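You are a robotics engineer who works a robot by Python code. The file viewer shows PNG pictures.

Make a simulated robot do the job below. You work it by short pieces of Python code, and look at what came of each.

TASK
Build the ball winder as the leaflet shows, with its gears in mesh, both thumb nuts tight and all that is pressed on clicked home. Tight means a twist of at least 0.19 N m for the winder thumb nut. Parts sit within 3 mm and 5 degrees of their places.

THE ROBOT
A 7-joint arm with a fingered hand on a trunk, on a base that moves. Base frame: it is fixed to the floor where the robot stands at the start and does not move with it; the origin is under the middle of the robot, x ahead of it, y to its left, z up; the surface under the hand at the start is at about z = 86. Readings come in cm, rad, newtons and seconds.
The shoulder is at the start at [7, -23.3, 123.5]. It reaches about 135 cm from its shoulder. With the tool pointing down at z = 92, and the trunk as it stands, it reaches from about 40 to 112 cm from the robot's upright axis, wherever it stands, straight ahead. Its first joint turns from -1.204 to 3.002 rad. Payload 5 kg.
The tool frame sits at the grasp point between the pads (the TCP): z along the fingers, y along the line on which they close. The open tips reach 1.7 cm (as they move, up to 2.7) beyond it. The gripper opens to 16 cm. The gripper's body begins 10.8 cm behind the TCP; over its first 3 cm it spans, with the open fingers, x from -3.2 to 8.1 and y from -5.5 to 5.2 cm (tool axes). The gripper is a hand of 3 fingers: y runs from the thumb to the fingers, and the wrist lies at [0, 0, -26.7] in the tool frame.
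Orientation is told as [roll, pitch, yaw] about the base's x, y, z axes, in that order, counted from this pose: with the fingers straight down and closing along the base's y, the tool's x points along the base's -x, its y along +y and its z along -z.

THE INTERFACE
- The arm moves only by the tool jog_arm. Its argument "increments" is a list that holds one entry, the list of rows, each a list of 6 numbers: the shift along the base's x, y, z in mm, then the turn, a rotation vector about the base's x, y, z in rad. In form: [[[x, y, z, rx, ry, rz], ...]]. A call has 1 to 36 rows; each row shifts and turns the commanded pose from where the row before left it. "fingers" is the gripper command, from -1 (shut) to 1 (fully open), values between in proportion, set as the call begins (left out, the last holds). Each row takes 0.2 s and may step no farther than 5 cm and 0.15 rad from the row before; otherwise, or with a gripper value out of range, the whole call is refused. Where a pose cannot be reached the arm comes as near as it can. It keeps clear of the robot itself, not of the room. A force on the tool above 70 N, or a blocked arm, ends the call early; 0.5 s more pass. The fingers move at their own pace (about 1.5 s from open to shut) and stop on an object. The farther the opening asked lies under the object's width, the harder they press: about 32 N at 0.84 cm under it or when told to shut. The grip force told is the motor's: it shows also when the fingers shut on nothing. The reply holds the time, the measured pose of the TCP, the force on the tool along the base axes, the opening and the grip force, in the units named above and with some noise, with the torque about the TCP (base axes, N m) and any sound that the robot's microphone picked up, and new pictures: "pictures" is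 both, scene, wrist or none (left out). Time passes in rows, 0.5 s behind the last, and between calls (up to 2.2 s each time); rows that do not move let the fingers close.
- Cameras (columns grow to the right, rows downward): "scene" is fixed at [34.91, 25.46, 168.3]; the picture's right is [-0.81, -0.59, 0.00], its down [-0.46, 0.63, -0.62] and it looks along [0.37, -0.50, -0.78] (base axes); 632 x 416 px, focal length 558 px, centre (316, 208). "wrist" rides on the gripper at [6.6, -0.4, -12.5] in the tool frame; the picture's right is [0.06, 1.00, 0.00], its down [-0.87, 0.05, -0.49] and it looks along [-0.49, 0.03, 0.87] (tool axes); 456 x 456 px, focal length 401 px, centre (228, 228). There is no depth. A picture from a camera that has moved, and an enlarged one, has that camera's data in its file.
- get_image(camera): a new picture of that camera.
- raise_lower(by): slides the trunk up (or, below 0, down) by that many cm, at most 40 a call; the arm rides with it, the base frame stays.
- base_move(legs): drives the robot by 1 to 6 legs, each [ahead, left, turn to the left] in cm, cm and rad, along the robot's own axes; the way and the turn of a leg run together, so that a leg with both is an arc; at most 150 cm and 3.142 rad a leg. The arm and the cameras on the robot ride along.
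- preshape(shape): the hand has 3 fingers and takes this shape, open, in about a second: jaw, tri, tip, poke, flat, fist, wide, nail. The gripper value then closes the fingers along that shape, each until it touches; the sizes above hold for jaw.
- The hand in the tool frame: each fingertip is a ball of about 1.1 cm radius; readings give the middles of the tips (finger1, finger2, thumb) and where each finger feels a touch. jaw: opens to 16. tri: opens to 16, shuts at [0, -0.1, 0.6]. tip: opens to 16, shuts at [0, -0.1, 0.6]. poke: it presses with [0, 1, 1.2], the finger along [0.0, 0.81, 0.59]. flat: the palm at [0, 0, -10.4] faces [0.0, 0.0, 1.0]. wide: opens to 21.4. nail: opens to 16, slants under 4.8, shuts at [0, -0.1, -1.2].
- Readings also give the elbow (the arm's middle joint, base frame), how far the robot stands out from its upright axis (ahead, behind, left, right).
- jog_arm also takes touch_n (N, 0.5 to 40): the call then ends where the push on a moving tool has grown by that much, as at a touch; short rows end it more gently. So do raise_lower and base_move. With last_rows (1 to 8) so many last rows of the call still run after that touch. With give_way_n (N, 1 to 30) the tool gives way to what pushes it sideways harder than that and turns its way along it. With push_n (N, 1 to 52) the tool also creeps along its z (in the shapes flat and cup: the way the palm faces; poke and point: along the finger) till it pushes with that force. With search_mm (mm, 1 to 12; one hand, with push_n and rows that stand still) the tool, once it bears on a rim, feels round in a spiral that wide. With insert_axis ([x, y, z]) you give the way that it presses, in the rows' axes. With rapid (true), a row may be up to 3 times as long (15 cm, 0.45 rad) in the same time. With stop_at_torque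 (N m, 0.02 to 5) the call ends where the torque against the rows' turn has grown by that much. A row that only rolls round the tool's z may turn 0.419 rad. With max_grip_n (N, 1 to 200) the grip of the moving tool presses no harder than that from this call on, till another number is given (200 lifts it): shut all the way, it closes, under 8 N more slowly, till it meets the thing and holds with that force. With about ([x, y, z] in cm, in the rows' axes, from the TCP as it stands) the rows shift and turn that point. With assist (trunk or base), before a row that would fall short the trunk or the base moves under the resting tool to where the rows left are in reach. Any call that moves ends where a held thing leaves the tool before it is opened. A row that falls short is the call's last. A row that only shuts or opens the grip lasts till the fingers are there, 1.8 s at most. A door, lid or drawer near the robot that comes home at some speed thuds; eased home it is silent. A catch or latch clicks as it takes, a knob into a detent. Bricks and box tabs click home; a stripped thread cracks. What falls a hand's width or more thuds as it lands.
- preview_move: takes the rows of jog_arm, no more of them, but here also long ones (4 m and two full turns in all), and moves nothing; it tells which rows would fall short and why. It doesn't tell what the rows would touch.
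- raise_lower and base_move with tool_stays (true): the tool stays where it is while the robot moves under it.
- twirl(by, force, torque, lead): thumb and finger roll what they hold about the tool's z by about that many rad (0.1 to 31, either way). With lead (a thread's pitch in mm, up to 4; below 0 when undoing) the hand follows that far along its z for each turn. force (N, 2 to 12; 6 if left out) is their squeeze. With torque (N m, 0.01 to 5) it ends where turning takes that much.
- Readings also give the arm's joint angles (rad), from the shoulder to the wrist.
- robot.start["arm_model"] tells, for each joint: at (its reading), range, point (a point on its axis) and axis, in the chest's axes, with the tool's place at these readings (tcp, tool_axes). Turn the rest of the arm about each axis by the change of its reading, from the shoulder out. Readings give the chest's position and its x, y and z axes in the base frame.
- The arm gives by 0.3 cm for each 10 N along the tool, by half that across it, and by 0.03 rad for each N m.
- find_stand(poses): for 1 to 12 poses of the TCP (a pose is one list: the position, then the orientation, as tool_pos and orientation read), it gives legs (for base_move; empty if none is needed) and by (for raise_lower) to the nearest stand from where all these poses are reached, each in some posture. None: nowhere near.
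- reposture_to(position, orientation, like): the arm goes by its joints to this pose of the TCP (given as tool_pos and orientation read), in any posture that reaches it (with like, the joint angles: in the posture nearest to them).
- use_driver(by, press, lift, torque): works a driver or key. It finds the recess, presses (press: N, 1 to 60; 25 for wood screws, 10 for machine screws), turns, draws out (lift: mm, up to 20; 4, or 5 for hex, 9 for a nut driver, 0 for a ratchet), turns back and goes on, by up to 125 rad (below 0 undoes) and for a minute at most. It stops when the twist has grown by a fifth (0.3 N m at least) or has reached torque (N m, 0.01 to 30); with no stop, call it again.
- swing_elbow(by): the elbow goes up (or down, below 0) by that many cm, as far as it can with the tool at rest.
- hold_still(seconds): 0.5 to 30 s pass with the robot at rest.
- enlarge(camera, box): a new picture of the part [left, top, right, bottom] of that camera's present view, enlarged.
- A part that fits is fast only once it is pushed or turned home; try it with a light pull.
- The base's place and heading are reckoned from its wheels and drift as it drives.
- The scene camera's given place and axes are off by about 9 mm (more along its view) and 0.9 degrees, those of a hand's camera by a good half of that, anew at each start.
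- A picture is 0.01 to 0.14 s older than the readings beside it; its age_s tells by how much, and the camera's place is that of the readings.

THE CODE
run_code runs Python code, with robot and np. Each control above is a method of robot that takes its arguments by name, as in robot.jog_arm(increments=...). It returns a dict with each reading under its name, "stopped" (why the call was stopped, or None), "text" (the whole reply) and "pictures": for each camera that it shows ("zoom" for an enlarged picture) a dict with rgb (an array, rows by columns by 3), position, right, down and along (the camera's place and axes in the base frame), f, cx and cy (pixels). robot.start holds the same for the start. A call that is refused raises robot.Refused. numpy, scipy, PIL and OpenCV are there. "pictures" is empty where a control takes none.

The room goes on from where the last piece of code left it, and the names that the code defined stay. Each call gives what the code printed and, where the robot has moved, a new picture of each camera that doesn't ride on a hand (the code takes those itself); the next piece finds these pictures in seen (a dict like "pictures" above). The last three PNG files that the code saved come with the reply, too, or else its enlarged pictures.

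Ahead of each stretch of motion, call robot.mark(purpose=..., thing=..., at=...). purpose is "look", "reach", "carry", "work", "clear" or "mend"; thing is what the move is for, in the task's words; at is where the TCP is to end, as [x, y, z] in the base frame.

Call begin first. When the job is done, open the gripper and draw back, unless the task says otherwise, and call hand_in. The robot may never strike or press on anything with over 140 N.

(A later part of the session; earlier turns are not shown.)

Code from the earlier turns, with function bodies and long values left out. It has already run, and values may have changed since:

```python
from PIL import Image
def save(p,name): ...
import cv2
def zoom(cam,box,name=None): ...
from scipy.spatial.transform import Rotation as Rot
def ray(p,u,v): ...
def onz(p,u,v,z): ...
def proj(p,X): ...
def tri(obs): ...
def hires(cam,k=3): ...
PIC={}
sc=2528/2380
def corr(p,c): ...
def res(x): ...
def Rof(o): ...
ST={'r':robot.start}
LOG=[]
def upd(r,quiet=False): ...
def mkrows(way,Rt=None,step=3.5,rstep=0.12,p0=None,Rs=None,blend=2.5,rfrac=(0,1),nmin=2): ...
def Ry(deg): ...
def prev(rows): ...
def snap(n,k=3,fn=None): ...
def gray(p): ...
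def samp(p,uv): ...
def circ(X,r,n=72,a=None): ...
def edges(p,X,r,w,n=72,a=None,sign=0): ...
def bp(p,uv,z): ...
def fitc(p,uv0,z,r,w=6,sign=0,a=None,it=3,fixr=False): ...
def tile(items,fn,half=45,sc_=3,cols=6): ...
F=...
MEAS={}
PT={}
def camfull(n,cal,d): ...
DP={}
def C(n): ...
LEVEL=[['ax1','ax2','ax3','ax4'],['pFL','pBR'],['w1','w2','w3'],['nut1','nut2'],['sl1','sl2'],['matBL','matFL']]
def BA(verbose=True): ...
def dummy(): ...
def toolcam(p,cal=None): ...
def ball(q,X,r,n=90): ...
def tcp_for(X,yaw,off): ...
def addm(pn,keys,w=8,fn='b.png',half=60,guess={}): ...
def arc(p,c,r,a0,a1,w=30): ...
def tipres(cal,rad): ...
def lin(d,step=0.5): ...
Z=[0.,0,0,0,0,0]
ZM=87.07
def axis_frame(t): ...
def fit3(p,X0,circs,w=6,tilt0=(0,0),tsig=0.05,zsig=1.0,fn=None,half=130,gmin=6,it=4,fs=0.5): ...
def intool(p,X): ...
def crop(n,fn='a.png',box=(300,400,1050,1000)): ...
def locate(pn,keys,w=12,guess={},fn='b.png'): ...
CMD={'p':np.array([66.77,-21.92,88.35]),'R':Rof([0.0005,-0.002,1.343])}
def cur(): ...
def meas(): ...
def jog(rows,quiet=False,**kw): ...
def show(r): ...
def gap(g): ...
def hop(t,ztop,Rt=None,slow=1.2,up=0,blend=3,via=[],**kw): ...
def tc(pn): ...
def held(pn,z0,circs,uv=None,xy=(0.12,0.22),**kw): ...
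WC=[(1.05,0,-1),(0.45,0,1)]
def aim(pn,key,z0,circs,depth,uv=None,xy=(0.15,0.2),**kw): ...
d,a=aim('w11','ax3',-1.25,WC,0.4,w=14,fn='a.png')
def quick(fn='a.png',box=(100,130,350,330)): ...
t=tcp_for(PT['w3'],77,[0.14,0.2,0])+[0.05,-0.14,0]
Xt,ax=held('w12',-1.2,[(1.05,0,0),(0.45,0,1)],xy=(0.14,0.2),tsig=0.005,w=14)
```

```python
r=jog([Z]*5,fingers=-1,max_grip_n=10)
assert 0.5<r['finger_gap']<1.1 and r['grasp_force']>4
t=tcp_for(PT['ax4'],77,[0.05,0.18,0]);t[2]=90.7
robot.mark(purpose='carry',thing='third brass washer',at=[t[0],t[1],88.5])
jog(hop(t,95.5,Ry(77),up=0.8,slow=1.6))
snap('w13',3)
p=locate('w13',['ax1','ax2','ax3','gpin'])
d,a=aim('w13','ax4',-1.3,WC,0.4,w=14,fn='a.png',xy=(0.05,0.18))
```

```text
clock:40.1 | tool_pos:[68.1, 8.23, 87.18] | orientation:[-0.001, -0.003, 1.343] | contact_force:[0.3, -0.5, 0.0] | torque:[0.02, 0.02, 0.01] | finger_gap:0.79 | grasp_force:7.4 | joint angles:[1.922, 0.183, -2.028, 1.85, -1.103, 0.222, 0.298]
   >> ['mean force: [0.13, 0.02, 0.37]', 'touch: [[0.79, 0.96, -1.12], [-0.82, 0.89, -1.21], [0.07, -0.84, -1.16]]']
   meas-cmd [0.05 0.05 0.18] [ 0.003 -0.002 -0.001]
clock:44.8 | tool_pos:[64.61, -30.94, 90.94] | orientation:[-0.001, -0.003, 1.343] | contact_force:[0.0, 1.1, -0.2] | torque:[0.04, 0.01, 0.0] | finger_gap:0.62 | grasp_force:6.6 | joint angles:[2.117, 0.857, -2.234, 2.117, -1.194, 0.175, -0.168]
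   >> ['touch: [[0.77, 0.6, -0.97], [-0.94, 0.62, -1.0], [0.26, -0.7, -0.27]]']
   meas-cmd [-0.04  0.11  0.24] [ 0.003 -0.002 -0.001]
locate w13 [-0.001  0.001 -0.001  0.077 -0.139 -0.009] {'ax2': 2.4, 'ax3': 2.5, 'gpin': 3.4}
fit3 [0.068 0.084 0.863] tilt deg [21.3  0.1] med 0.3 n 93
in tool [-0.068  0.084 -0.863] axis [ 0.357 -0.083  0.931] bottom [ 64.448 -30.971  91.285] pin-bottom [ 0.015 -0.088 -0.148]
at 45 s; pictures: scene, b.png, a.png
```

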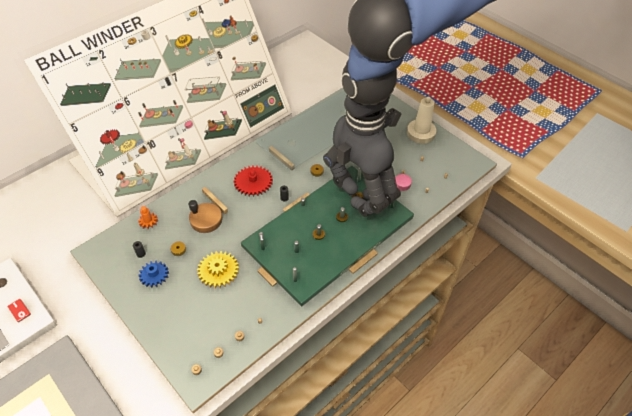

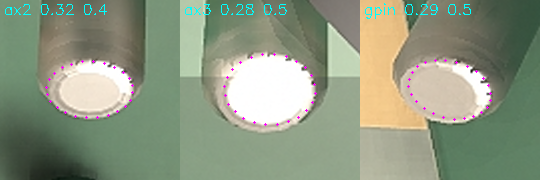

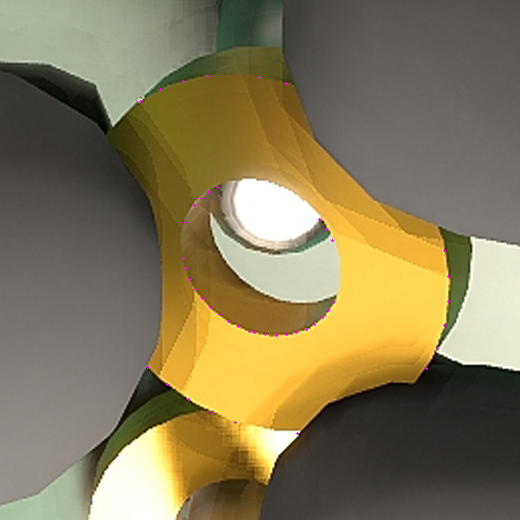

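```python
def turn_about(X,rv,shift=(0,0,0),n=None):
    """rows that turn the tool about world point X while shifting it"""
    p0,_=cur();mp,_=meas();v=mp-np.asarray(X);rv=np.asarray(rv,float)
    n=n or max(2,int(np.ceil(np.linalg.norm(rv)/0.07)));P=[Rot.from_rotvec(rv*i/n).apply(v)+np.asarray(shift)*i/n for i in range(n+1)]
    return [list(map(float,np.r_[(P[i+1]-P[i])*10,rv/n])) for i in range(n)]
rv=np.cross(a,[0,0,1]);rv=rv/np.linalg.norm(rv)*np.radians(18)
B=PT['ax4']-d
rows=turn_about(B,rv,[d[0],d[1],0.35]);prev(rows)
robot.mark(purpose='mend',thing='third brass washer',at=list(CMD['p']))
jog(rows)
snap('w14',3)
p=locate('w14',['ax1','ax2','ax3','gpin'])
d,a=aim('w14','ax4',-0.86,WC,0.4,w=8,fn='a.png',xy=(-0.07,0.08),tilt0=(0.37,0),tsig=0.2)
```

```text
every row is in reach
fingertips at the last pose, as now bent (base frame): [[62.9, -32.3, 91.9], [63.6, -29.4, 92.1], [65.8, -31.4, 93.1]]
clock:46.3 | tool_pos:[64.87, -31.1, 91.23] | orientation:[-0.311, 0.0, 1.344] | contact_force:[0.5, 0.3, -0.2] | torque:[0.01, 0.0, -0.01] | finger_gap:0.34 | grasp_force:7.4 | joint angles:[2.1, 0.911, -2.192, 2.304, -1.211, -0.206, -0.033]
   >> ['touch: [[0.85, 0.52, -0.99], [-0.89, 0.49, -1.0], [0.29, -0.8, -0.22]]']
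   meas-cmd [0.11 0.06 0.12] [0.001 0.003 0.   ]
locate w14 [-0.001  0.001  0.    -0.094 -0.078 -0.133] {'ax2': 1.8, 'ax3': 1.4, 'gpin': 3.9}
fit3 [ 0.15  -0.01   0.706] tilt deg [29.5  2.7] med 0.31 n 112
in tool [-0.15  -0.01  -0.706] axis [ 0.206 -0.002  0.979] bottom [ 64.487 -30.991  91.462] pin-bottom [-0.024 -0.068 -0.325]
at 46 s; pictures: scene, b.png, a.png
```

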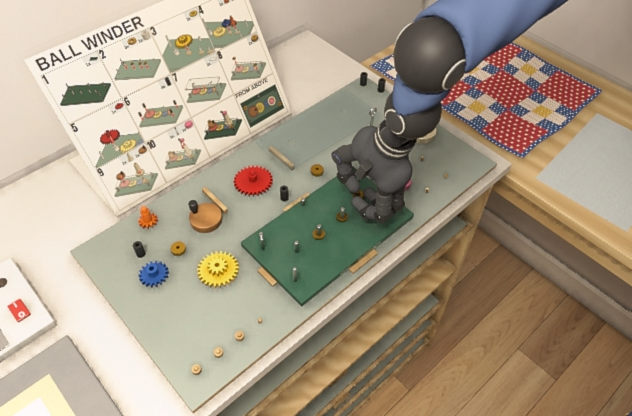

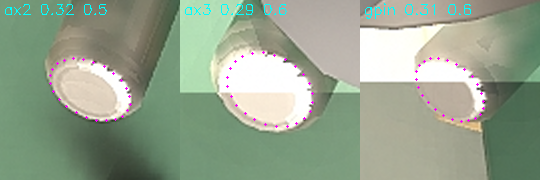

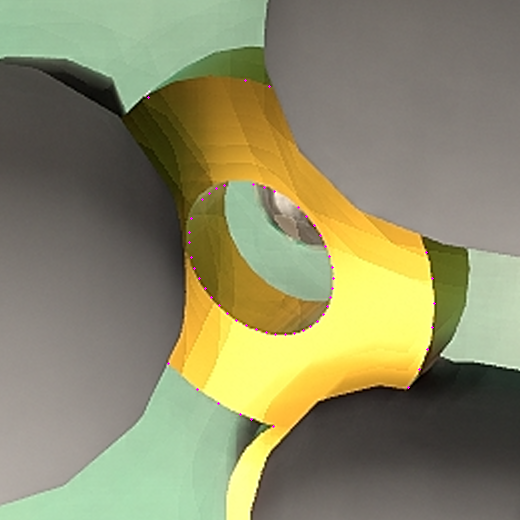

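```python
rv=np.cross(a,[0,0,1]);rv=rv/np.linalg.norm(rv)*np.radians(5)
B=PT['ax4']-d
rows=turn_about(B,rv,[d[0],d[1],-0.55],n=2)+lin([0,0,-0.6],0.3)
r=jog(rows,max_grip_n=4)
quick();
```

```text
clock:47.4 | tool_pos:[64.81, -31.2, 90.25] | orientation:[-0.402, -0.02, 1.346] | contact_force:[1.0, 3.2, 1.4] | torque:[-0.01, 0.01, -0.02] | finger_gap:0.27 | grasp_force:4.4 | joint angles:[2.075, 0.93, -2.203, 2.347, -1.192, -0.342, -0.012]
   >> ['touch: [[0.89, 0.44, -0.8], [-0.92, 0.63, -0.93], [-0.12, -0.82, -0.23]]']
   meas-cmd [0.05 0.03 0.25] [ 0.001 -0.003  0.001]
at 47 s; pictures: scene, a.png
```

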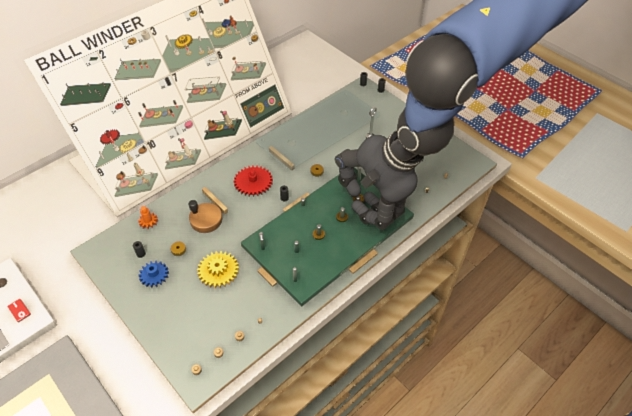

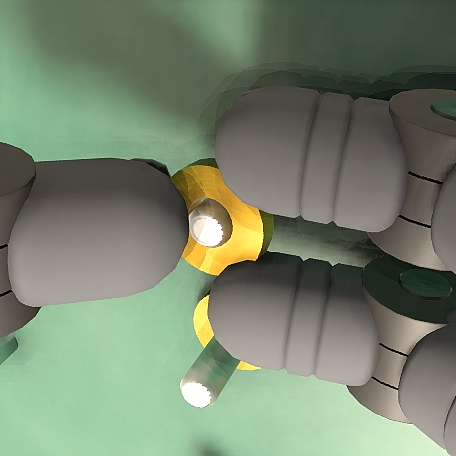

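```python
robot.mark(purpose='clear',thing='third brass washer',at=[64.8,-31.2,94])
jog([Z],fingers=gap(2.8),quiet=True)
robot.mark(purpose='reach',thing='white spacer',at=[71.6,-42.9,88.9])
p0,_=cur()
jog(mkrows([p0+[0,0,4],[68,-38,99.5]],Ry(77),rfrac=(0.2,1)))
upd(robot.preshape(shape='tip'));print(ST['r']['fingertips'])
snap('w15',3,'a.png');
```

```text
meas-cmd [0.05 0.02 0.25] [ 0.003 -0.002  0.003]
clock:51.6 | tool_pos:[68.05, -37.99, 99.62] | orientation:[0.003, -0.005, 1.346] | contact_force:[0.7, 0.3, -0.4] | torque:[-0.03, -0.04, -0.01] | finger_gap:2.77 | grasp_force:0.0 | joint angles:[2.199, 0.944, -2.162, 1.995, -1.367, 0.295, -0.37]
   meas-cmd [0.05 0.01 0.12] [0.006 0.002 0.002]
clock:52.5 | tool_pos:[68.05, -37.98, 99.61] | orientation:[0.0, -0.002, 1.347] | contact_force:[-0.3, -0.6, 0.1] | torque:[0.0, 0.0, 0.01] | finger_gap:15.95 | grasp_force:0.0 | joint angles:[2.199, 0.942, -2.162, 1.997, -1.367, 0.291, -0.368]
[[1.56, 9.02, 0.72], [-1.4, 9.0, 0.63], [-0.06, -8.95, 0.54]]
at 52 s; pictures: scene, a.png
```

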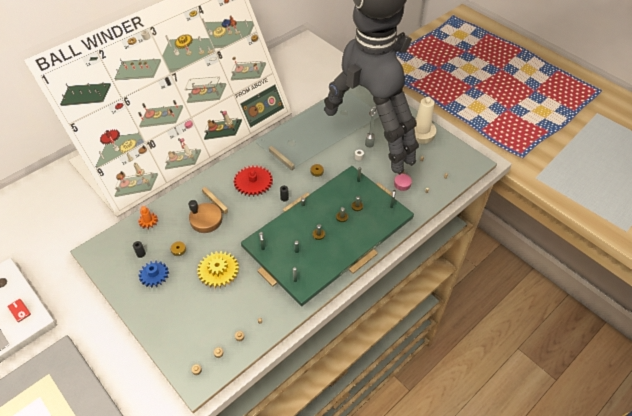

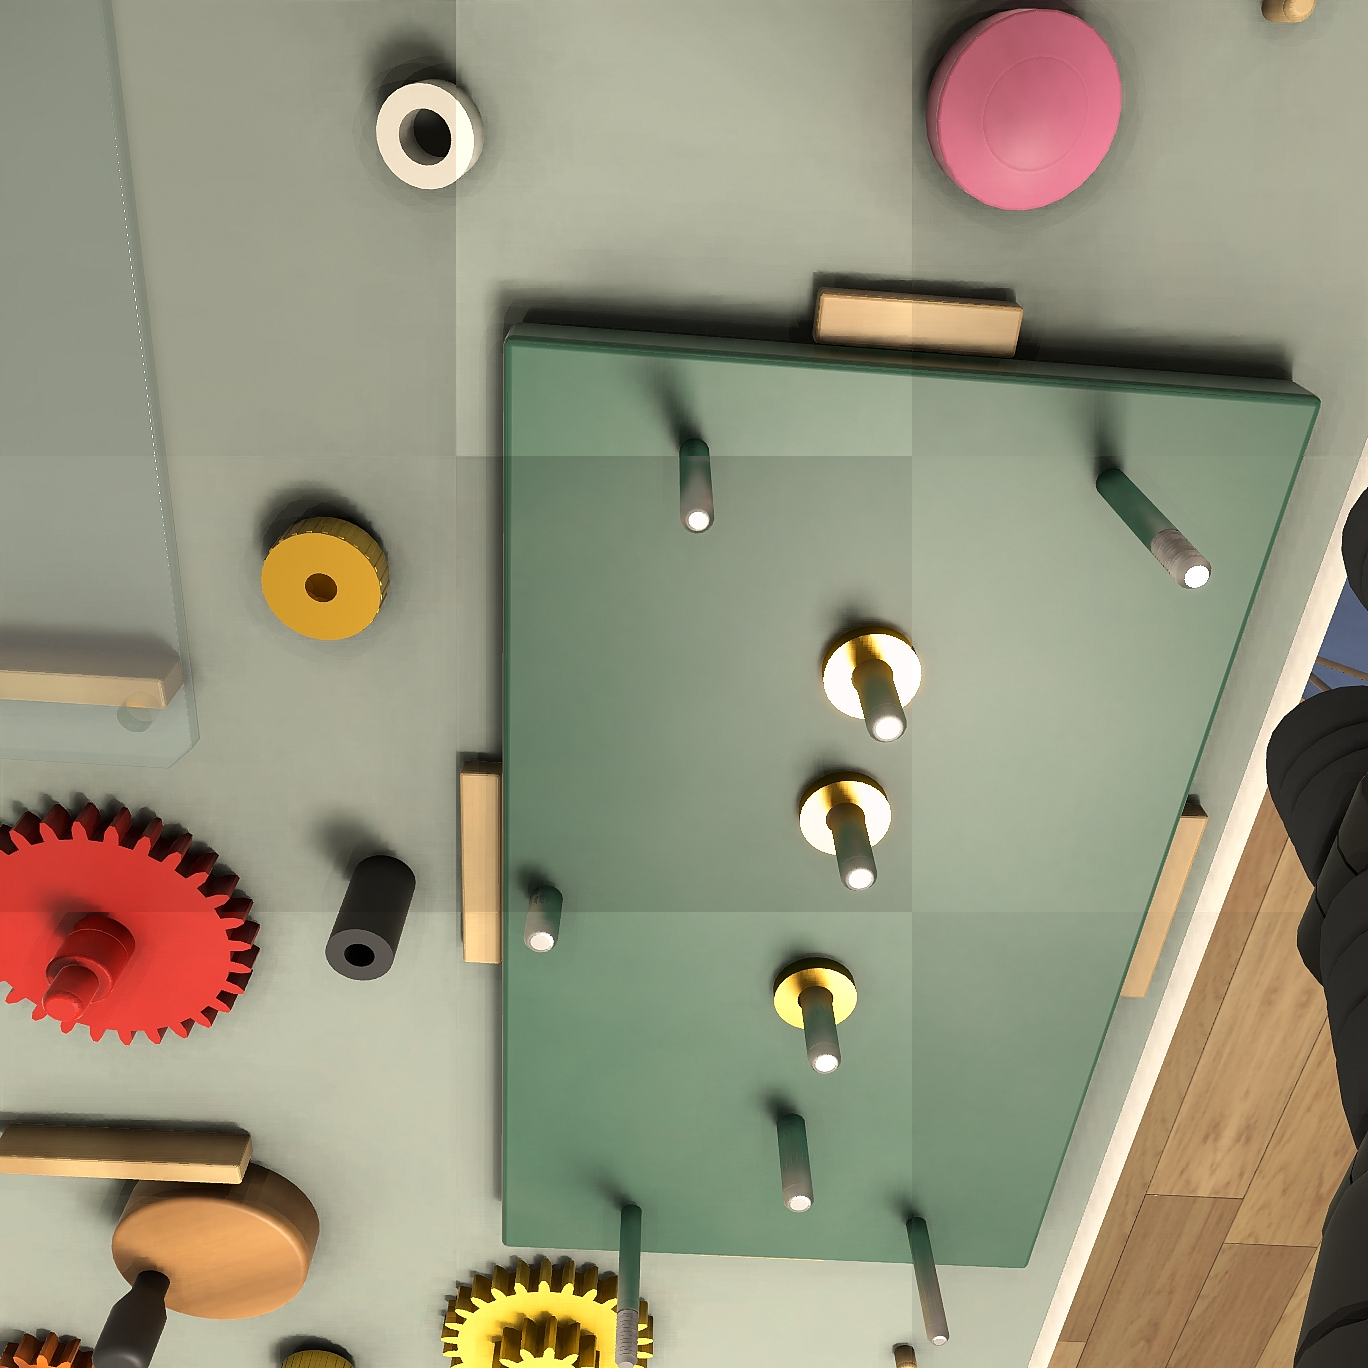

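```python
F['pFR']=(93.15,.2,-1);F['pBR']=(92.1,.18,-1)
addm('w15',['ax1','ax2','ax3','ax4','gpin','pFL','pBR','pFR','spacer','nut1','sl1'],guess={'ax1':(799,1203),'ax2':(825,1063),'ax3':(860,877),'ax4':(887,727),'gpin':(541,941),'pFL':(939,1339),'pBR':(698,520),'pFR':(1196,576),'spacer':(425,136),'nut1':(320,587),'sl1':(358,954)},w=3,half=40)
X,rr,e,c=fitc(C('s1'),np.array([1485,718])*sc,93.15,.2,w=4,sign=-1);MEAS[('pFR','s1')]=(c,e+0.3);print(X,rr,e)
LEVEL.append(['pBL','pFR'])
MEAS.pop(('gpin','w11'),None);MEAS.pop(('gpin','w13'),None)
BA(False)
for k in PT:print(k,PT[k],{pn:round(float(np.linalg.norm(proj(C(pn),PT[k])-MEAS[(kk,pn)][0])),1) for kk,pn in MEAS if kk==k})
print(DP['w15'])
p=C('w15');print('spacer',fitc(p,(425,136),PT['spacer'][2],0.85,w=8,sign=-1)[:3],'nut',fitc(p,(320,587),PT['nut1'][2],1.2,w=8,sign=0)[:3],'sl',fitc(p,(358,954),PT['sl1'][2],.8,w=5,sign=0)[:3])
S=C('s1')
def zon(p,xy,uv):
    zs=np.arange(85,100,0.01);P=proj(p,np.c_[np.tile(xy[:2],(len(zs),1)),zs]);e=np.linalg.norm(P-uv,axis=1);return zs[e.argmin()],e.min()
g=onz(S,1393*sc,541*sc,ZM);print('guide',g,zon(S,g,np.array([1407,402])*sc))
g=onz(S,1587*sc,506*sc,ZM);print('spindle',g,zon(S,g,np.array([1612,372])*sc))
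print('plate',zon(C('w15'),PT['ax1'],(791,1122)),zon(C('w15'),PT['pFR'],(1109,483)))
```

```text
ax1 r 0.281 e 0.27 at [ 67.452 -16.899  91.138] d [-0.209  0.045]
ax2 r 0.276 e 0.29 at [ 66.326 -21.861  91.141] d [-0.212  0.019]
ax3 r 0.27 e 0.27 at [ 65.095 -27.295  91.141] d [-0.216  0.027]
ax4 r 0.296 e 0.26 at [ 64.277 -31.005  91.137] d [-0.186  0.054]
gpin r 0.272 e 0.37 at [ 72.522 -25.69   90.07 ] d [-0.254  0.11 ]
pFL r 0.182 e 0.24 at [ 64.252 -12.013  92.127] d [-0.208  0.091]
pBR r 0.175 e 0.29 at [ 67.354 -36.351  92.125] d [-0.214  0.1  ]
pFR r 0.202 e 0.18 at [ 59.173 -34.517  93.15 ] d 
spacer r 0.454 e 0.18 at [ 71.214 -42.722  88.515] d [-0.172  0.05 ]
nut1 r 0.335 e 0.01 at [ 75.618 -34.546  88.343] d [-0.192  0.07 ]
sl1 r 0.353 e 0.09 at [ 76.911 -25.839  89.945] d [-0.197  0.076]
[ 59.52  -34.653  93.15 ] 0.25217583980504527 0.5388475734332542
cost 65.4 n 273 cal w [0.0016, 0.0108, -0.0081, 0.2289, 0.2172, 0.6627] sd [0.001 0.002 0.002 0.046 0.068 0.073]
ax1 [ 67.613 -16.965  91.209] {'w0': 1.1, 'w1': 0.7, 's1': 0.5, 'w6': 0.8, 'w7': 1.5, 'w8': 1.5, 'w11': 1.5, 'w15': 0.2}
ax2 [ 66.48  -21.891  91.218] {'w0': 0.8, 'w1': 0.6, 's1': 0.3, 'w8': 0.8, 'w11': 2.6, 'w13': 1.2, 'w14': 2.0, 'w15': 1.0}
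ax3 [ 65.243 -27.318  91.208] {'w0': 0.7, 's1': 0.2, 'w6': 0.8, 'w7': 0.5, 'w8': 1.2, 'w13': 1.6, 'w14': 0.6, 'w15': 1.1}
ax4 [ 64.393 -31.051  91.21 ] {'w0': 0.1, 's1': 0.2, 'w11': 0.1, 'w15': 0.2}
blue [84.873 -0.104 89.37 ] {'w0': 0.0, 'w1': 0.1, 'w2': 0.2, 's1': 0.1}
gpin [ 72.676 -25.819  90.196] {'w0': 1.5, 'w1': 0.0, 's0': 1.3, 'w6': 0.2, 'w15': 1.7}
matBL [100.306   4.723  87.104] {'w0': 0.8, 'w1': 1.3, 's0': 0.4}
matFL [64.295 12.973 87.111] {'w2': 1.5, 's0': 4.6, 'w3': 1.9}
nut1 [ 75.711 -34.626  88.429] {'w0': 0.1, 's2': 0.1, 'w15': 0.0}
nut2 [84.846 -6.032 88.426] {'w0': 0.2, 'w1': 0.0, 's1': 0.1}
pBL [ 72.635 -14.023  93.235] {'w0': 0.1, 'w1': 0.5, 's1': 0.2, 'w6': 0.2}
pBR [ 67.457 -36.417  92.23 ] {'w0': 1.1, 's1': 1.8, 'w15': 0.5}
pFL [ 64.428 -12.128  92.222] {'w0': 0.5, 'w1': 1.0, 'w2': 0.3, 's1': 0.2, 'w6': 1.0, 'w7': 0.4, 'w15': 0.6}
sl1 [ 77.026 -25.942  90.034] {'w0': 0.0, 'w1': 0.1, 's0': 0.1, 'w15': 0.2}
sl2 [89.773 -1.857 90.029] {'w0': 0.3, 'w1': 0.1, 's1': 0.2}
spacer [ 71.286 -42.774  88.575] {'w0': 0.0, 's1': 0.2, 'w15': 0.2}
w1 [65.98   0.352 88.405] {'w2': 0.1, 's1': 0.1, 'w3': 0.1, 'w4': 0.3}
w2 [66.876  4.262 88.405] {'s1': 0.1, 'w3': 0.2, 'w4': 0.1}
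w3 [67.779  8.167 88.406] {'w2': 0.0, 's1': 0.1, 'w3': 0.0}
yel [76.679 -6.937 89.085] {'w0': 0.2, 'w1': 0.2, 's1': 0.1, 'w6': 0.3}
pFR [ 59.297 -34.55   93.24 ] {'w15': 0.1, 's1': 3.1}
[ 0.    -0.    -0.002  0.106 -0.01  -0.002]
spacer (array([ 71.288, -42.773,  88.575]), np.float64(0.8472668743623656), np.float64(0.013368921574906142)) nut (array([ 75.709, -34.625,  88.429]), np.float64(1.246074395924876), np.float64(0.22268363806626973)) sl (array([ 77.027, -25.941,  90.034]), np.float64(0.7968097036751417), np.float64(0.2210150926810325))
guide [ 71.572 -47.469  87.07 ] (np.float64(96.86000000000607), np.float64(1.785242278761482))
spindle [ 64.294 -55.865  87.07 ] (np.float64(96.48000000000587), np.float64(3.3476075303799555))
plate (np.float64(88.62000000000185), np.float64(0.714792386354791)) (np.float64(88.65000000000187), np.float64(1.8535183077285922))
at 52 s; pictures: b.png
```

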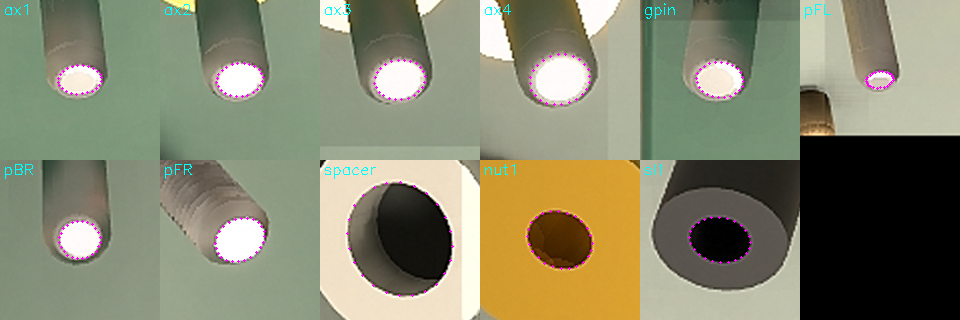

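```python
t=tcp_for(PT['spacer'],77,[0.0,0.2,0]);t[2]=89.6
rows=mkrows([[t[0],t[1],96.5],t+[0,0,1.2]],Ry(77),step=1.8)+lin([0,0,-1.2],0.4)
r=jog(rows,fingers=gap(2.8),max_grip_n=10);print(r['fingertips'])
snap('w16',3);crop('w16',box=(200,300,1150,1050))
```

```text
clock:55.4 | tool_pos:[71.54, -42.67, 89.65] | orientation:[0.0, -0.002, 1.347] | contact_force:[-0.9, -0.4, -0.2] | torque:[-0.01, 0.04, -0.02] | finger_gap:2.8 | grasp_force:0.1 | joint angles:[2.072, 0.956, -2.234, 1.881, -1.257, 0.19, -0.485]
   meas-cmd [0.06 0.15 0.05] [ 0.002 -0.     0.003]
[[1.52, 2.4, 0.6], [-1.53, 2.42, 0.6], [-0.05, -2.61, 0.43]]
at 55 s; pictures: scene, a.png
```

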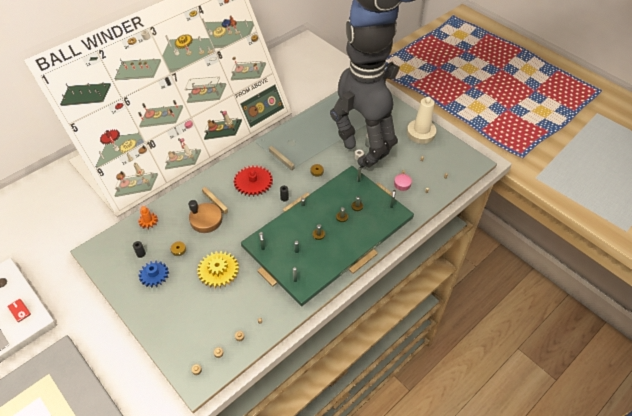

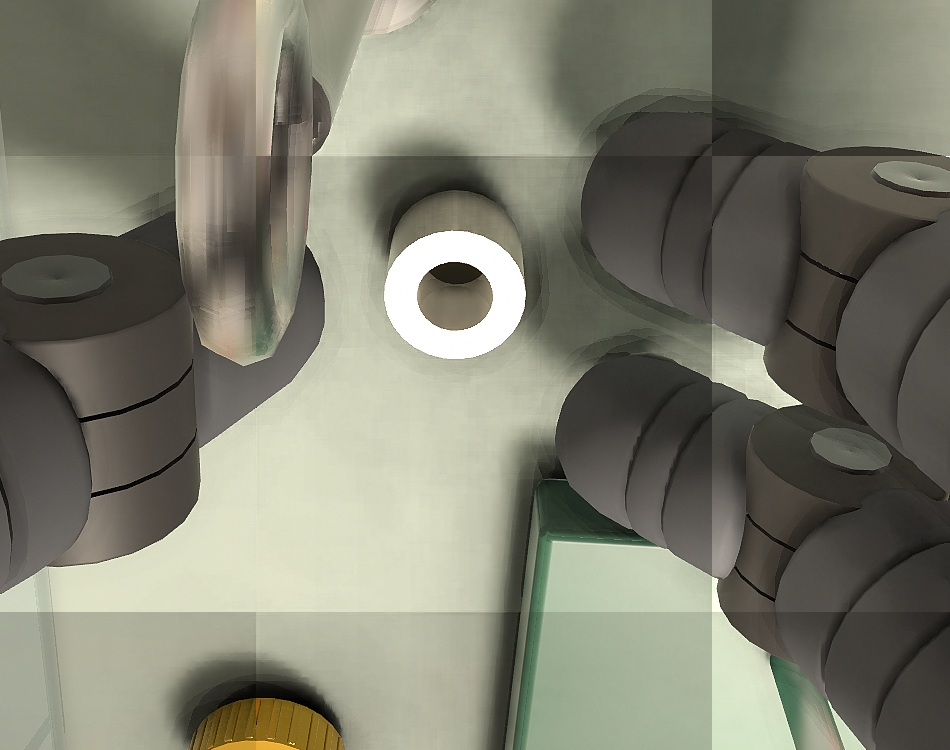

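```python
SC=[(0.847,0,-1),(0.45,0,1)]
Xt,ax=held('w16',1.07,SC,uv=(655,595),tsig=0.005,w=6);print(Xt)
d=Ry(77)@np.r_[Xt[:2]-[0.03,0.05],0];print(d)
r=jog(lin(d+[0,0,-0.5],0.3)+lin([0,0,-0.6],0.15),touch_n=2)
quick();
```

```text
fit3 [-0.014  0.028 -1.029] tilt deg [-0.1  0. ] med 0.28 n 183
[0.014 0.028 1.029]
[0.025 0.011 0.   ]
clock:56.9 | tool_pos:[71.6, -42.72, 89.1] | orientation:[0.0, -0.002, 1.347] | contact_force:[0.2, -0.3, 0.3] | torque:[0.01, 0.0, -0.02] | finger_gap:2.81 | grasp_force:0.0 | joint angles:[2.063, 0.956, -2.234, 1.878, -1.25, 0.185, -0.487]
   >> ["stopped in row 5: the force on the tool changed by as much as was asked; the commanded pose now lies on the row's line, as far along as the tool got"]
   meas-cmd [0.09 0.09 0.  ] [ 0.002 -0.     0.003]
at 57 s; pictures: scene, a.png
```

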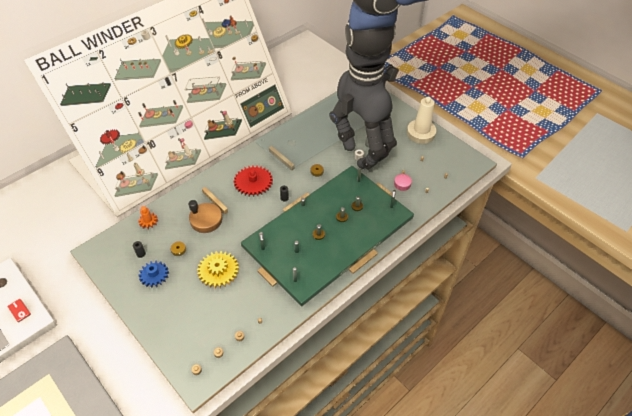

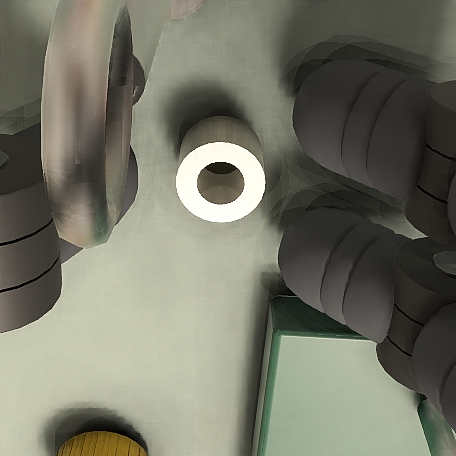

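```python
z=zoom('scene',[320,115,425,184],'a.png');print(ST['r']['fingertips'])
```

```text
[[1.52, 2.4, 0.6], [-1.58, 2.54, 0.66], [-0.05, -2.61, 0.43]]
at 57 s; pictures: a.png
```

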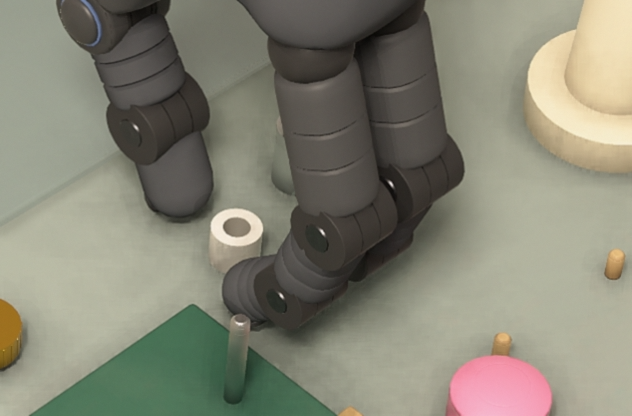

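```python
r=jog(lin([0,0,-0.1])+[Z]*6,fingers=-1,max_grip_n=8);print(r['fingertips'])
snap('w17',3);crop('w17',box=(300,350,1000,850))
```

```text
clock:58.7 | tool_pos:[71.59, -42.72, 89.07] | orientation:[-0.002, -0.006, 1.346] | contact_force:[1.3, -1.0, 3.1] | torque:[-0.01, -0.07, -0.04] | finger_gap:0.37 | grasp_force:8.2 | joint angles:[2.061, 0.958, -2.232, 1.88, -1.248, 0.18, -0.485]
   >> ['mean force: [2.69, -0.58, 4.2]', 'touch: [[0.77, 0.58, 0.46], [-0.84, 0.56, 0.58], [-0.03, -0.93, 0.86]]']
   meas-cmd [0.08 0.09 0.07] [ 0.005 -0.003  0.002]
[[1.51, 0.84, 0.47], [-1.46, 1.1, 0.51], [0.01, -1.53, 0.54]]
at 59 s; pictures: scene, a.png
```

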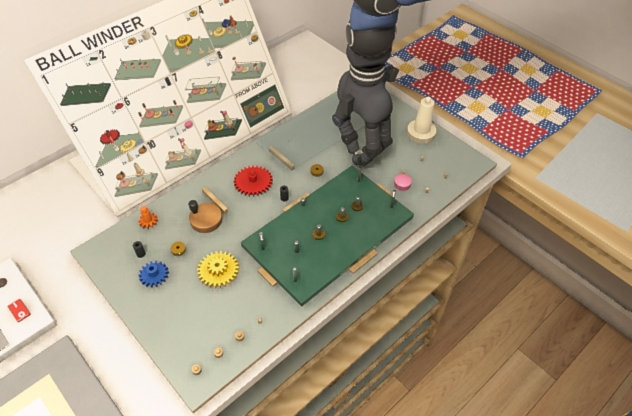

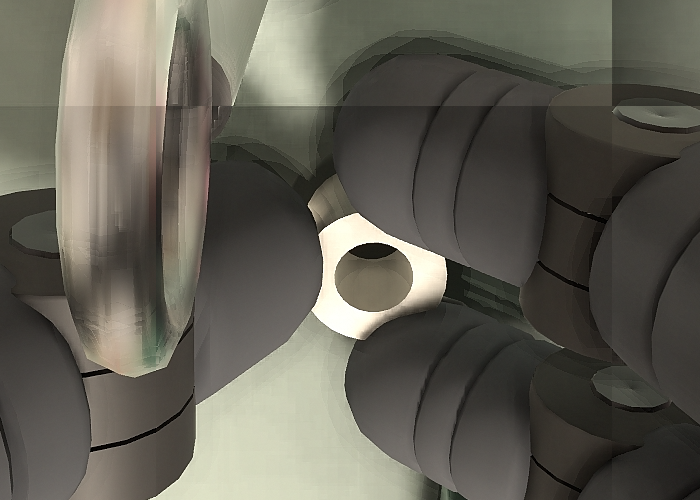

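```python
t=tcp_for(PT['ax1'],77,[0.0,0.2,0])
robot.mark(purpose='carry',thing='white spacer',at=[t[0],t[1],90.5])
r=jog(lin([0,0,1.5],0.75));print(r['fingertips'])
snap('w18',3)
SC2=[(0.847,0,-1),(0.45,0,1),(0.45,-1.42,0,np.arange(50,130,4.)-90)]
Xt,ax=held('w18',0.48,SC,uv=(674,627),tsig=0.1,w=8,fn='a.png');print(Xt,ax)
```

```text
clock:59.5 | tool_pos:[71.51, -42.7, 90.31] | orientation:[0.001, -0.004, 1.345] | contact_force:[0.3, -0.1, 0.0] | torque:[0.03, 0.0, 0.0] | finger_gap:0.31 | grasp_force:7.7 | joint angles:[2.077, 0.958, -2.224, 1.881, -1.269, 0.197, -0.485]
   >> ['touch: [[0.68, 0.64, 0.63], [-0.78, 0.59, 0.65], [-0.19, -0.5, 0.49]]']
   meas-cmd [ 0.    0.11 -0.19] [0.004 0.    0.001]
[[1.51, 0.84, 0.47], [-1.46, 1.1, 0.51], [0.01, -1.53, 0.54]]
fit3 [ 0.034  0.281 -0.348] tilt deg [-2.3  1.9] med 0.28 n 127
[-0.034  0.281  0.348] [-0.033  0.04  -0.999]
at 60 s; pictures: scene, a.png
```

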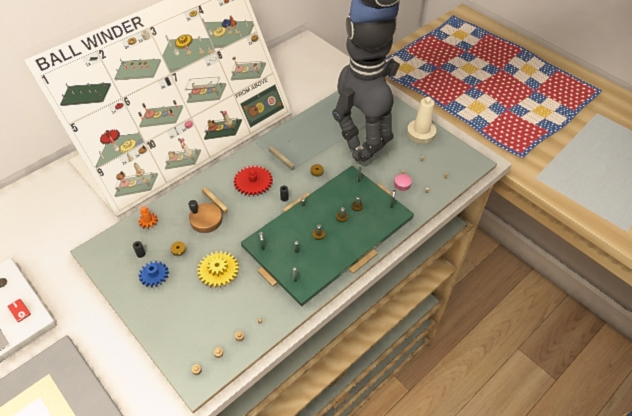

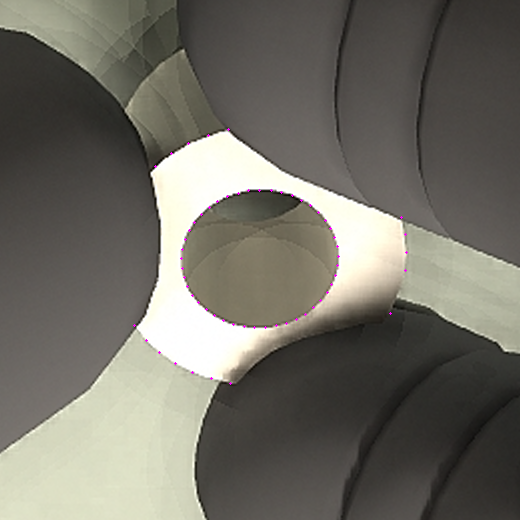

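```python
t=tcp_for(PT['ax1'],77,[0.0,0.25,0])+[-0.03,-0.06,0];t[2]=93.4
jog(hop(t,97.3,Ry(77),slow=1.2))
snap('w19',3);crop('w19','c.png',box=(150,0,1200,1100))
p=locate('w19',['ax2','ax3','pBL','pFL','yel'])
SC2=[(0.847,0,-1),(0.45,0,1),(0.45,-1.42,0,np.arange(-30,31,3.))]
d,a=aim('w19','ax1',0.35,SC2,1.42,w=8,fn='a.png',xy=(-0.03,0.28),tsig=0.1)
```

```text
clock:62.8 | tool_pos:[67.76, -17.16, 93.25] | orientation:[0.001, -0.002, 1.345] | contact_force:[0.1, -0.8, -0.6] | torque:[0.0, 0.0, 0.0] | finger_gap:0.35 | grasp_force:8.1 | joint angles:[2.019, 0.639, -2.051, 2.047, -1.232, 0.223, 0.016]
   >> ['touch: [[0.69, 0.61, 0.51], [-0.79, 0.61, 0.6], [-0.19, -0.52, 0.46]]']
   meas-cmd [-0.07 -0.08 -0.15] [0.002 0.001 0.001]
locate w19 [ 0.    -0.001 -0.     0.022 -0.005  0.04 ] {'ax2': 1.0, 'pBL': 0.8, 'pFL': 7.7, 'yel': 0.5}
fit3 [ 0.079  0.29  -0.421] tilt deg [-1.9 -1.2] med 0.29 n 152
in tool [-0.079  0.29   0.421] axis [-0.036 -0.017  0.999] bottom [ 67.433 -17.113  91.397] pin-bottom [ 0.18   0.148 -0.188]
at 63 s; pictures: scene, c.png, b.png, a.png
```

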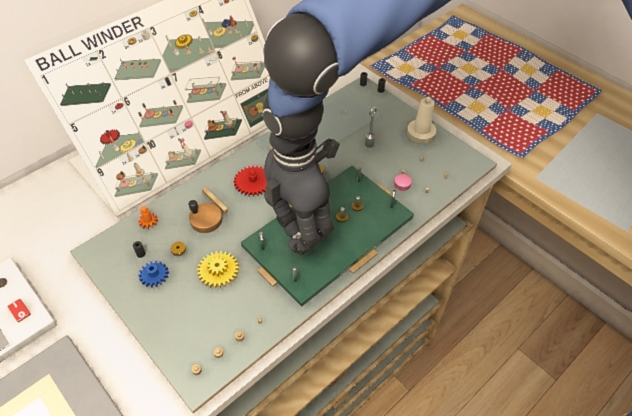

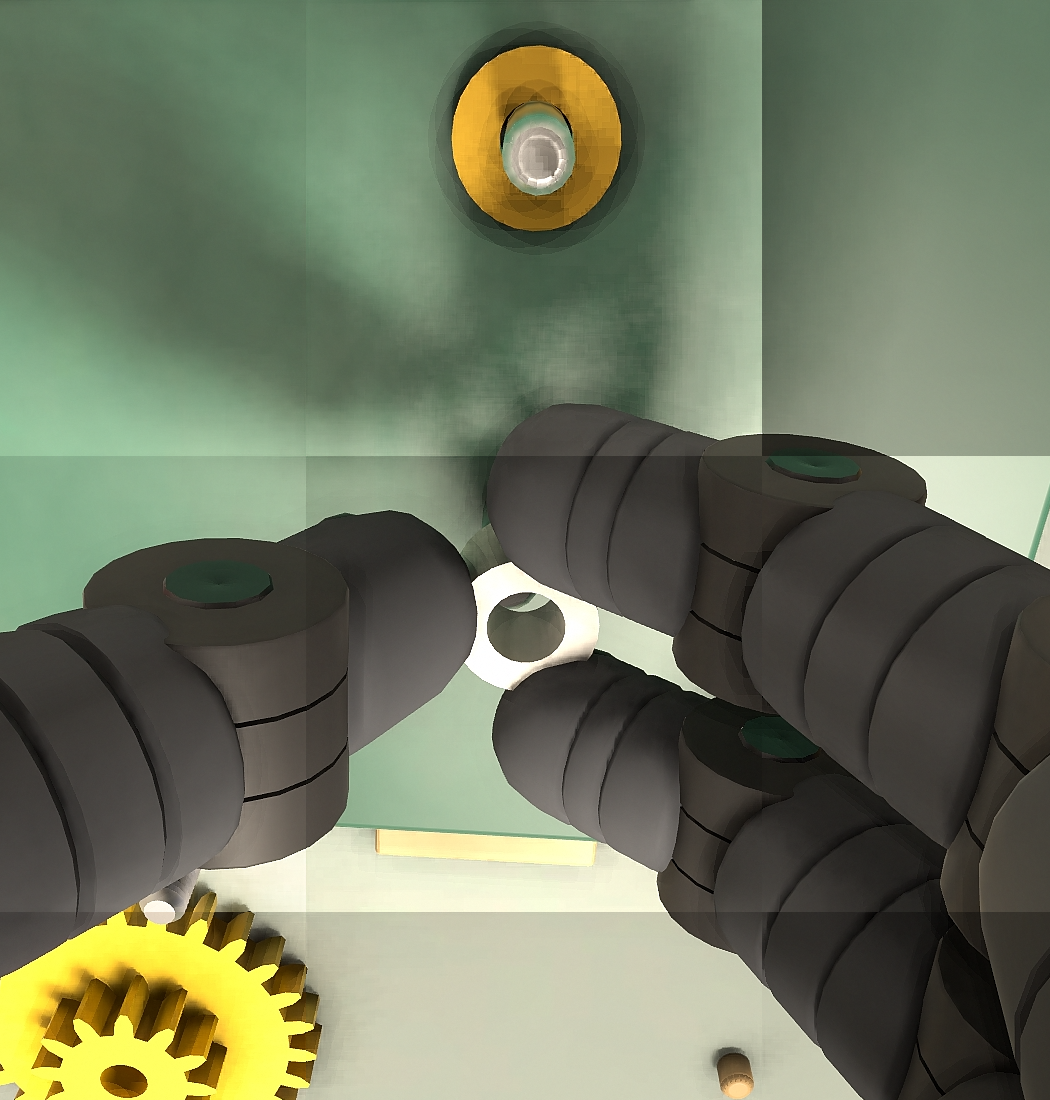

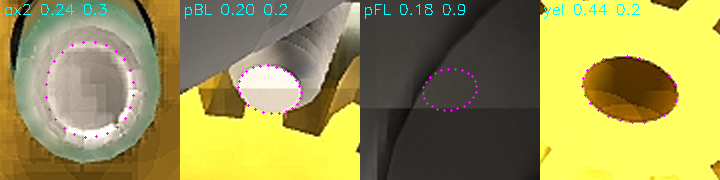

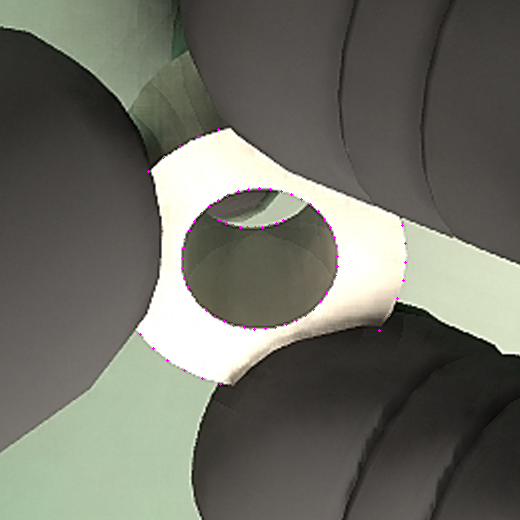

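```python
r=jog(lin([d[0],d[1],0.0])+[Z]+lin([0,0,-2.9],0.3),touch_n=5)
quick();
```

```text
clock:65.6 | tool_pos:[68.03, -17.06, 90.39] | orientation:[0.001, -0.002, 1.345] | contact_force:[0.1, -1.0, -0.1] | torque:[-0.04, -0.02, -0.01] | finger_gap:0.33 | grasp_force:7.8 | joint angles:[1.986, 0.627, -2.07, 2.037, -1.204, 0.187, 0.016]
   >> ['touch: [[0.71, 0.65, 0.67], [-0.77, 0.59, 0.51], [-0.13, -0.65, 0.57]]']
   meas-cmd [ 0.02 -0.13 -0.11] [0.002 0.001 0.001]
at 66 s; pictures: scene, a.png
```

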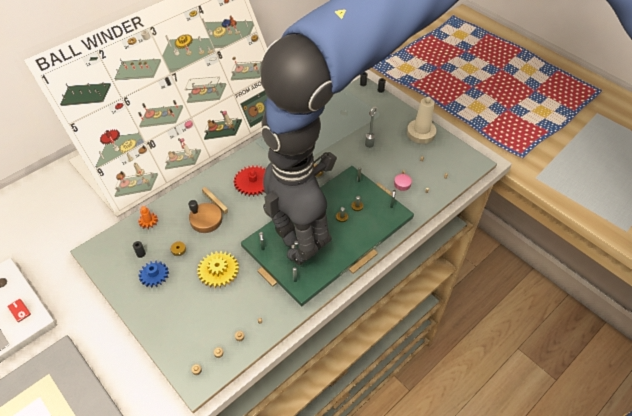

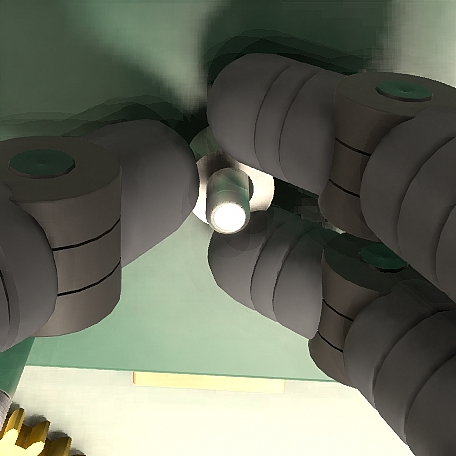

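```python
def ortho(p,X,half,ppc=50):
    n=int(2*half*ppc);g=(np.arange(n)+0.5)/ppc-half
    # picture: up = +x, left = +y
    P=np.stack([X[0]-g[:,None]+0*g[None,:],X[1]-g[None,:]+0*g[:,None],np.full((n,n),X[2])],-1)
    uv=proj(p,P.reshape(-1,3)).reshape(n,n,2)-0.5
    return cv2.remap(p['rgb'],uv[...,0].astype(np.float32),uv[...,1].astype(np.float32),cv2.INTER_CUBIC)
def teeth(p,X,rs,Ns=range(8,40),arc=None,ch=None):
    """strongest tooth count on rings at X's height; phase = angle of a tooth centre (deg)"""
    a=np.radians(np.arange(0,360,0.5) if arc is None else np.arange(arc[0],arc[1],0.5))
    I=np.mean([samp(p,proj(p,circ(X,r,a=a))) for r in rs],0);s=I@np.array(ch);s=s-s.mean()
    c={N:np.mean(s*np.exp(1j*N*a)) for N in Ns};N=max(c,key=lambda k:abs(c[k]))
    return N,round(float(np.degrees(np.angle(c[N]))/N),2),round(float(abs(c[N])),1)
YCH=[1,1,-2];
for pn in ['w0','w1','s1']:
    p=C(pn);X=PT['yel'].copy()
    print(pn,'small',[ (r,teeth(p,X,[r],ch=[1,1,0])) for r in (1.2,1.35,1.5,1.65)])
    print('  large',[(round(z,2),teeth(p,[X[0],X[1],z],[3.2,3.3,3.4],ch=YCH)) for z in np.arange(87.7,88.4,0.1)])
ims=[]
for pn in ['w0','w1']:
    p=C(pn);X=PT['yel'];ims.append(np.hstack([ortho(p,X,4.2,40),ortho(p,[X[0],X[1],88.0],4.2,40),ortho(p,PT['blue'],4.2,40)]))
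Image.fromarray(np.vstack(ims)).save('a.png')
```

```text
w0 small [(1.2, (12, 12.02, 45.2)), (1.35, (12, 12.08, 70.0)), (1.5, (12, 11.93, 61.7)), (1.65, (12, 11.97, 36.9))]
  large [(np.float64(87.7), (27, -1.16, 29.8)), (np.float64(87.8), (26, -3.02, 45.2)), (np.float64(87.9), (26, -2.99, 56.2)), (np.float64(88.0), (26, -2.98, 60.1)), (np.float64(88.1), (26, -2.97, 54.5)), (np.float64(88.2), (26, -2.98, 40.5)), (np.float64(88.3), (27, 5.43, 35.5)), (np.float64(88.4), (27, 5.42, 33.4))]
w1 small [(1.2, (12, 12.01, 38.3)), (1.35, (12, 11.89, 65.9)), (1.5, (12, 12.16, 59.5)), (1.65, (12, 11.41, 36.5))]
  large [(np.float64(87.7), (26, -2.83, 31.4)), (np.float64(87.8), (26, -2.85, 46.8)), (np.float64(87.9), (26, -2.87, 56.8)), (np.float64(88.0), (26, -2.91, 59.4)), (np.float64(88.1), (26, -2.95, 52.8)), (np.float64(88.2), (26, -3.02, 38.5)), (np.float64(88.3), (27, 5.19, 33.0)), (np.float64(88.4), (27, 5.13, 31.0))]
s1 small [(1.2, (12, 11.93, 25.7)), (1.35, (12, 12.08, 49.8)), (1.5, (12, 11.84, 45.1)), (1.65, (12, 11.64, 29.7))]
  large [(np.float64(87.7), (26, -2.86, 33.3)), (np.float64(87.8), (26, -2.87, 43.3)), (np.float64(87.9), (26, -2.9, 48.7)), (np.float64(88.0), (26, -2.93, 48.0)), (np.float64(88.1), (26, -2.97, 40.5)), (np.float64(88.2), (26, -3.04, 28.1)), (np.float64(88.3), (27, 2.27, 23.1)), (np.float64(88.4), (27, 2.24, 20.9))]
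at 66 s; pictures: a.png
```

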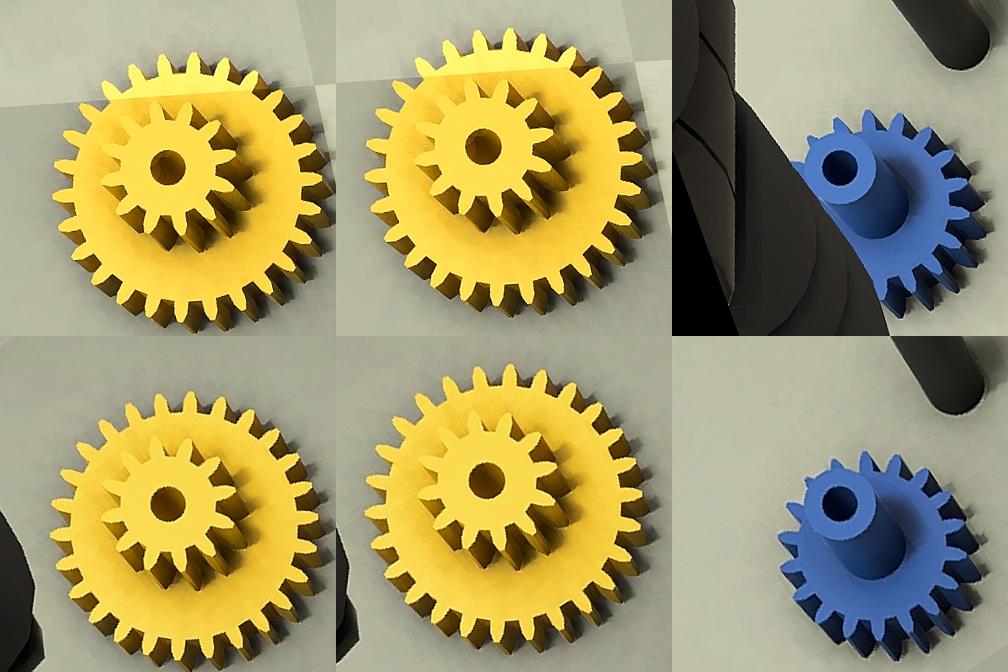

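```python
for L in LOG:
    if 40<=L['clock']<=47.5: print(L['clock'],L['fingertips'],[l for l in L['text'].split('\n') if l.startswith('touch')])
# orange and red shaft tops
for k,obs in {'or':[('w0',1381,1387),('w1',415,1135),('s1',541*sc,782*sc)],'red':[('w0',788,1077),('w15',60,1005),('s0',950*sc,645*sc)]}.items():
    X,e=tri([(C(pn),u,v) for pn,u,v in obs]);print(k,X,np.array(e));PT[k]=X
for k,N,ch,pns in [('blue',18,[-1,0,2],['w1','s1']),('or',12,[2,0,-2],['w0','w1','s1']),('red',28,[2,-1,-1],['w0','s0'])]:
    for pn in pns:
        X=PT[k];r=N*.125
        print(k,pn,[(round(float(z),2),)+teeth(C(pn),[X[0],X[1],z],[r-.05,r+.05,r+.15],ch=ch) for z in np.arange(87.8,88.25,0.1)])
def overlay(p,X,circs,half,lab=''):
    return (p,proj(p,[X[0],X[1],X[2]-1.5]),[proj(p,circ([X[0],X[1],z],r,60)) for r,z in circs],lab)
tile([overlay(C('w1'),PT['or'],[(.5,PT['or'][2]),(.75,90.4),(.75,88.0),(1.75,88.0)],0),overlay(C('w0'),PT['red'],[(.5,PT['red'][2]),(.8,89.4),(.8,88.0),(3.75,88.0)],0),overlay(C('w15'),PT['red'],[(.5,PT['red'][2]),(.8,89.4),(.8,88.0),(3.75,88.0)],0),overlay(C('w1'),PT['blue'],[(.9,PT['blue'][2]),(.9,88.0),(2.5,88.0)],0)],'a.png',half=85,sc_=2)
```

```text
40.1 [[1.56, 1.33, -1.15], [-1.5, 1.41, -1.23], [-0.01, -1.82, -1.38]] ['touch: [[0.79, 0.96, -1.12], [-0.82, 0.89, -1.21], [0.07, -0.84, -1.16]]']
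44.8 [[1.48, 1.28, -1.04], [-1.52, 1.18, -1.28], [0.0, -1.58, -1.42]] ['touch: [[0.77, 0.6, -0.97], [-0.94, 0.62, -1.0], [0.26, -0.7, -0.27]]']
46.3 [[1.55, 1.06, -1.12], [-1.54, 1.11, -1.29], [-0.03, -1.46, -1.3]] ['touch: [[0.85, 0.52, -0.99], [-0.89, 0.49, -1.0], [0.29, -0.8, -0.22]]']
47.4 [[1.48, 1.02, -1.02], [-1.54, 1.1, -1.19], [-0.02, -1.59, -1.29]] ['touch: [[0.89, 0.44, -0.8], [-0.92, 0.63, -0.93], [-0.12, -0.82, -0.23]]']
or [93.662 -7.571 91.339] [0.02  0.022 0.032]
red [ 84.31  -25.78   90.299] [0.032 0.062 0.036]
blue w1 [(87.8, 17, -8.65, 28.2), (87.9, 18, 4.23, 32.3), (88.0, 18, 4.2, 43.6), (88.1, 18, 4.14, 39.1), (88.2, 19, -3.56, 31.2)]
blue s1 [(87.8, 18, 4.21, 23.8), (87.9, 18, 4.21, 32.2), (88.0, 18, 4.2, 35.3), (88.1, 18, 4.19, 32.1), (88.2, 18, 4.16, 23.8)]
or w0 [(87.8, 11, -7.3, 24.2), (87.9, 12, 9.88, 31.8), (88.0, 12, 10.52, 46.4), (88.1, 12, 10.85, 44.5), (88.2, 13, -2.45, 44.3)]
or w1 [(87.8, 11, -7.63, 22.0), (87.9, 11, -6.89, 24.4), (88.0, 12, 10.0, 41.5), (88.1, 12, 10.64, 46.1), (88.2, 13, -3.76, 39.1)]
or s1 [(87.8, 11, -4.44, 20.9), (87.9, 12, 10.26, 24.6), (88.0, 12, 10.7, 33.8), (88.1, 12, 10.93, 33.5), (88.2, 13, -7.74, 28.0)]
red w0 [(87.8, 28, 0.51, 57.0), (87.9, 28, 0.51, 66.6), (88.0, 28, 0.5, 66.0), (88.1, 28, 0.48, 54.1), (88.2, 28, 0.45, 35.3)]
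red s0 [(87.8, 28, 0.57, 27.8), (87.9, 28, 0.58, 39.6), (88.0, 28, 0.57, 41.9), (88.1, 28, 0.57, 33.2), (88.2, 29, 5.08, 21.5)]
at 66 s; pictures: a.png
```

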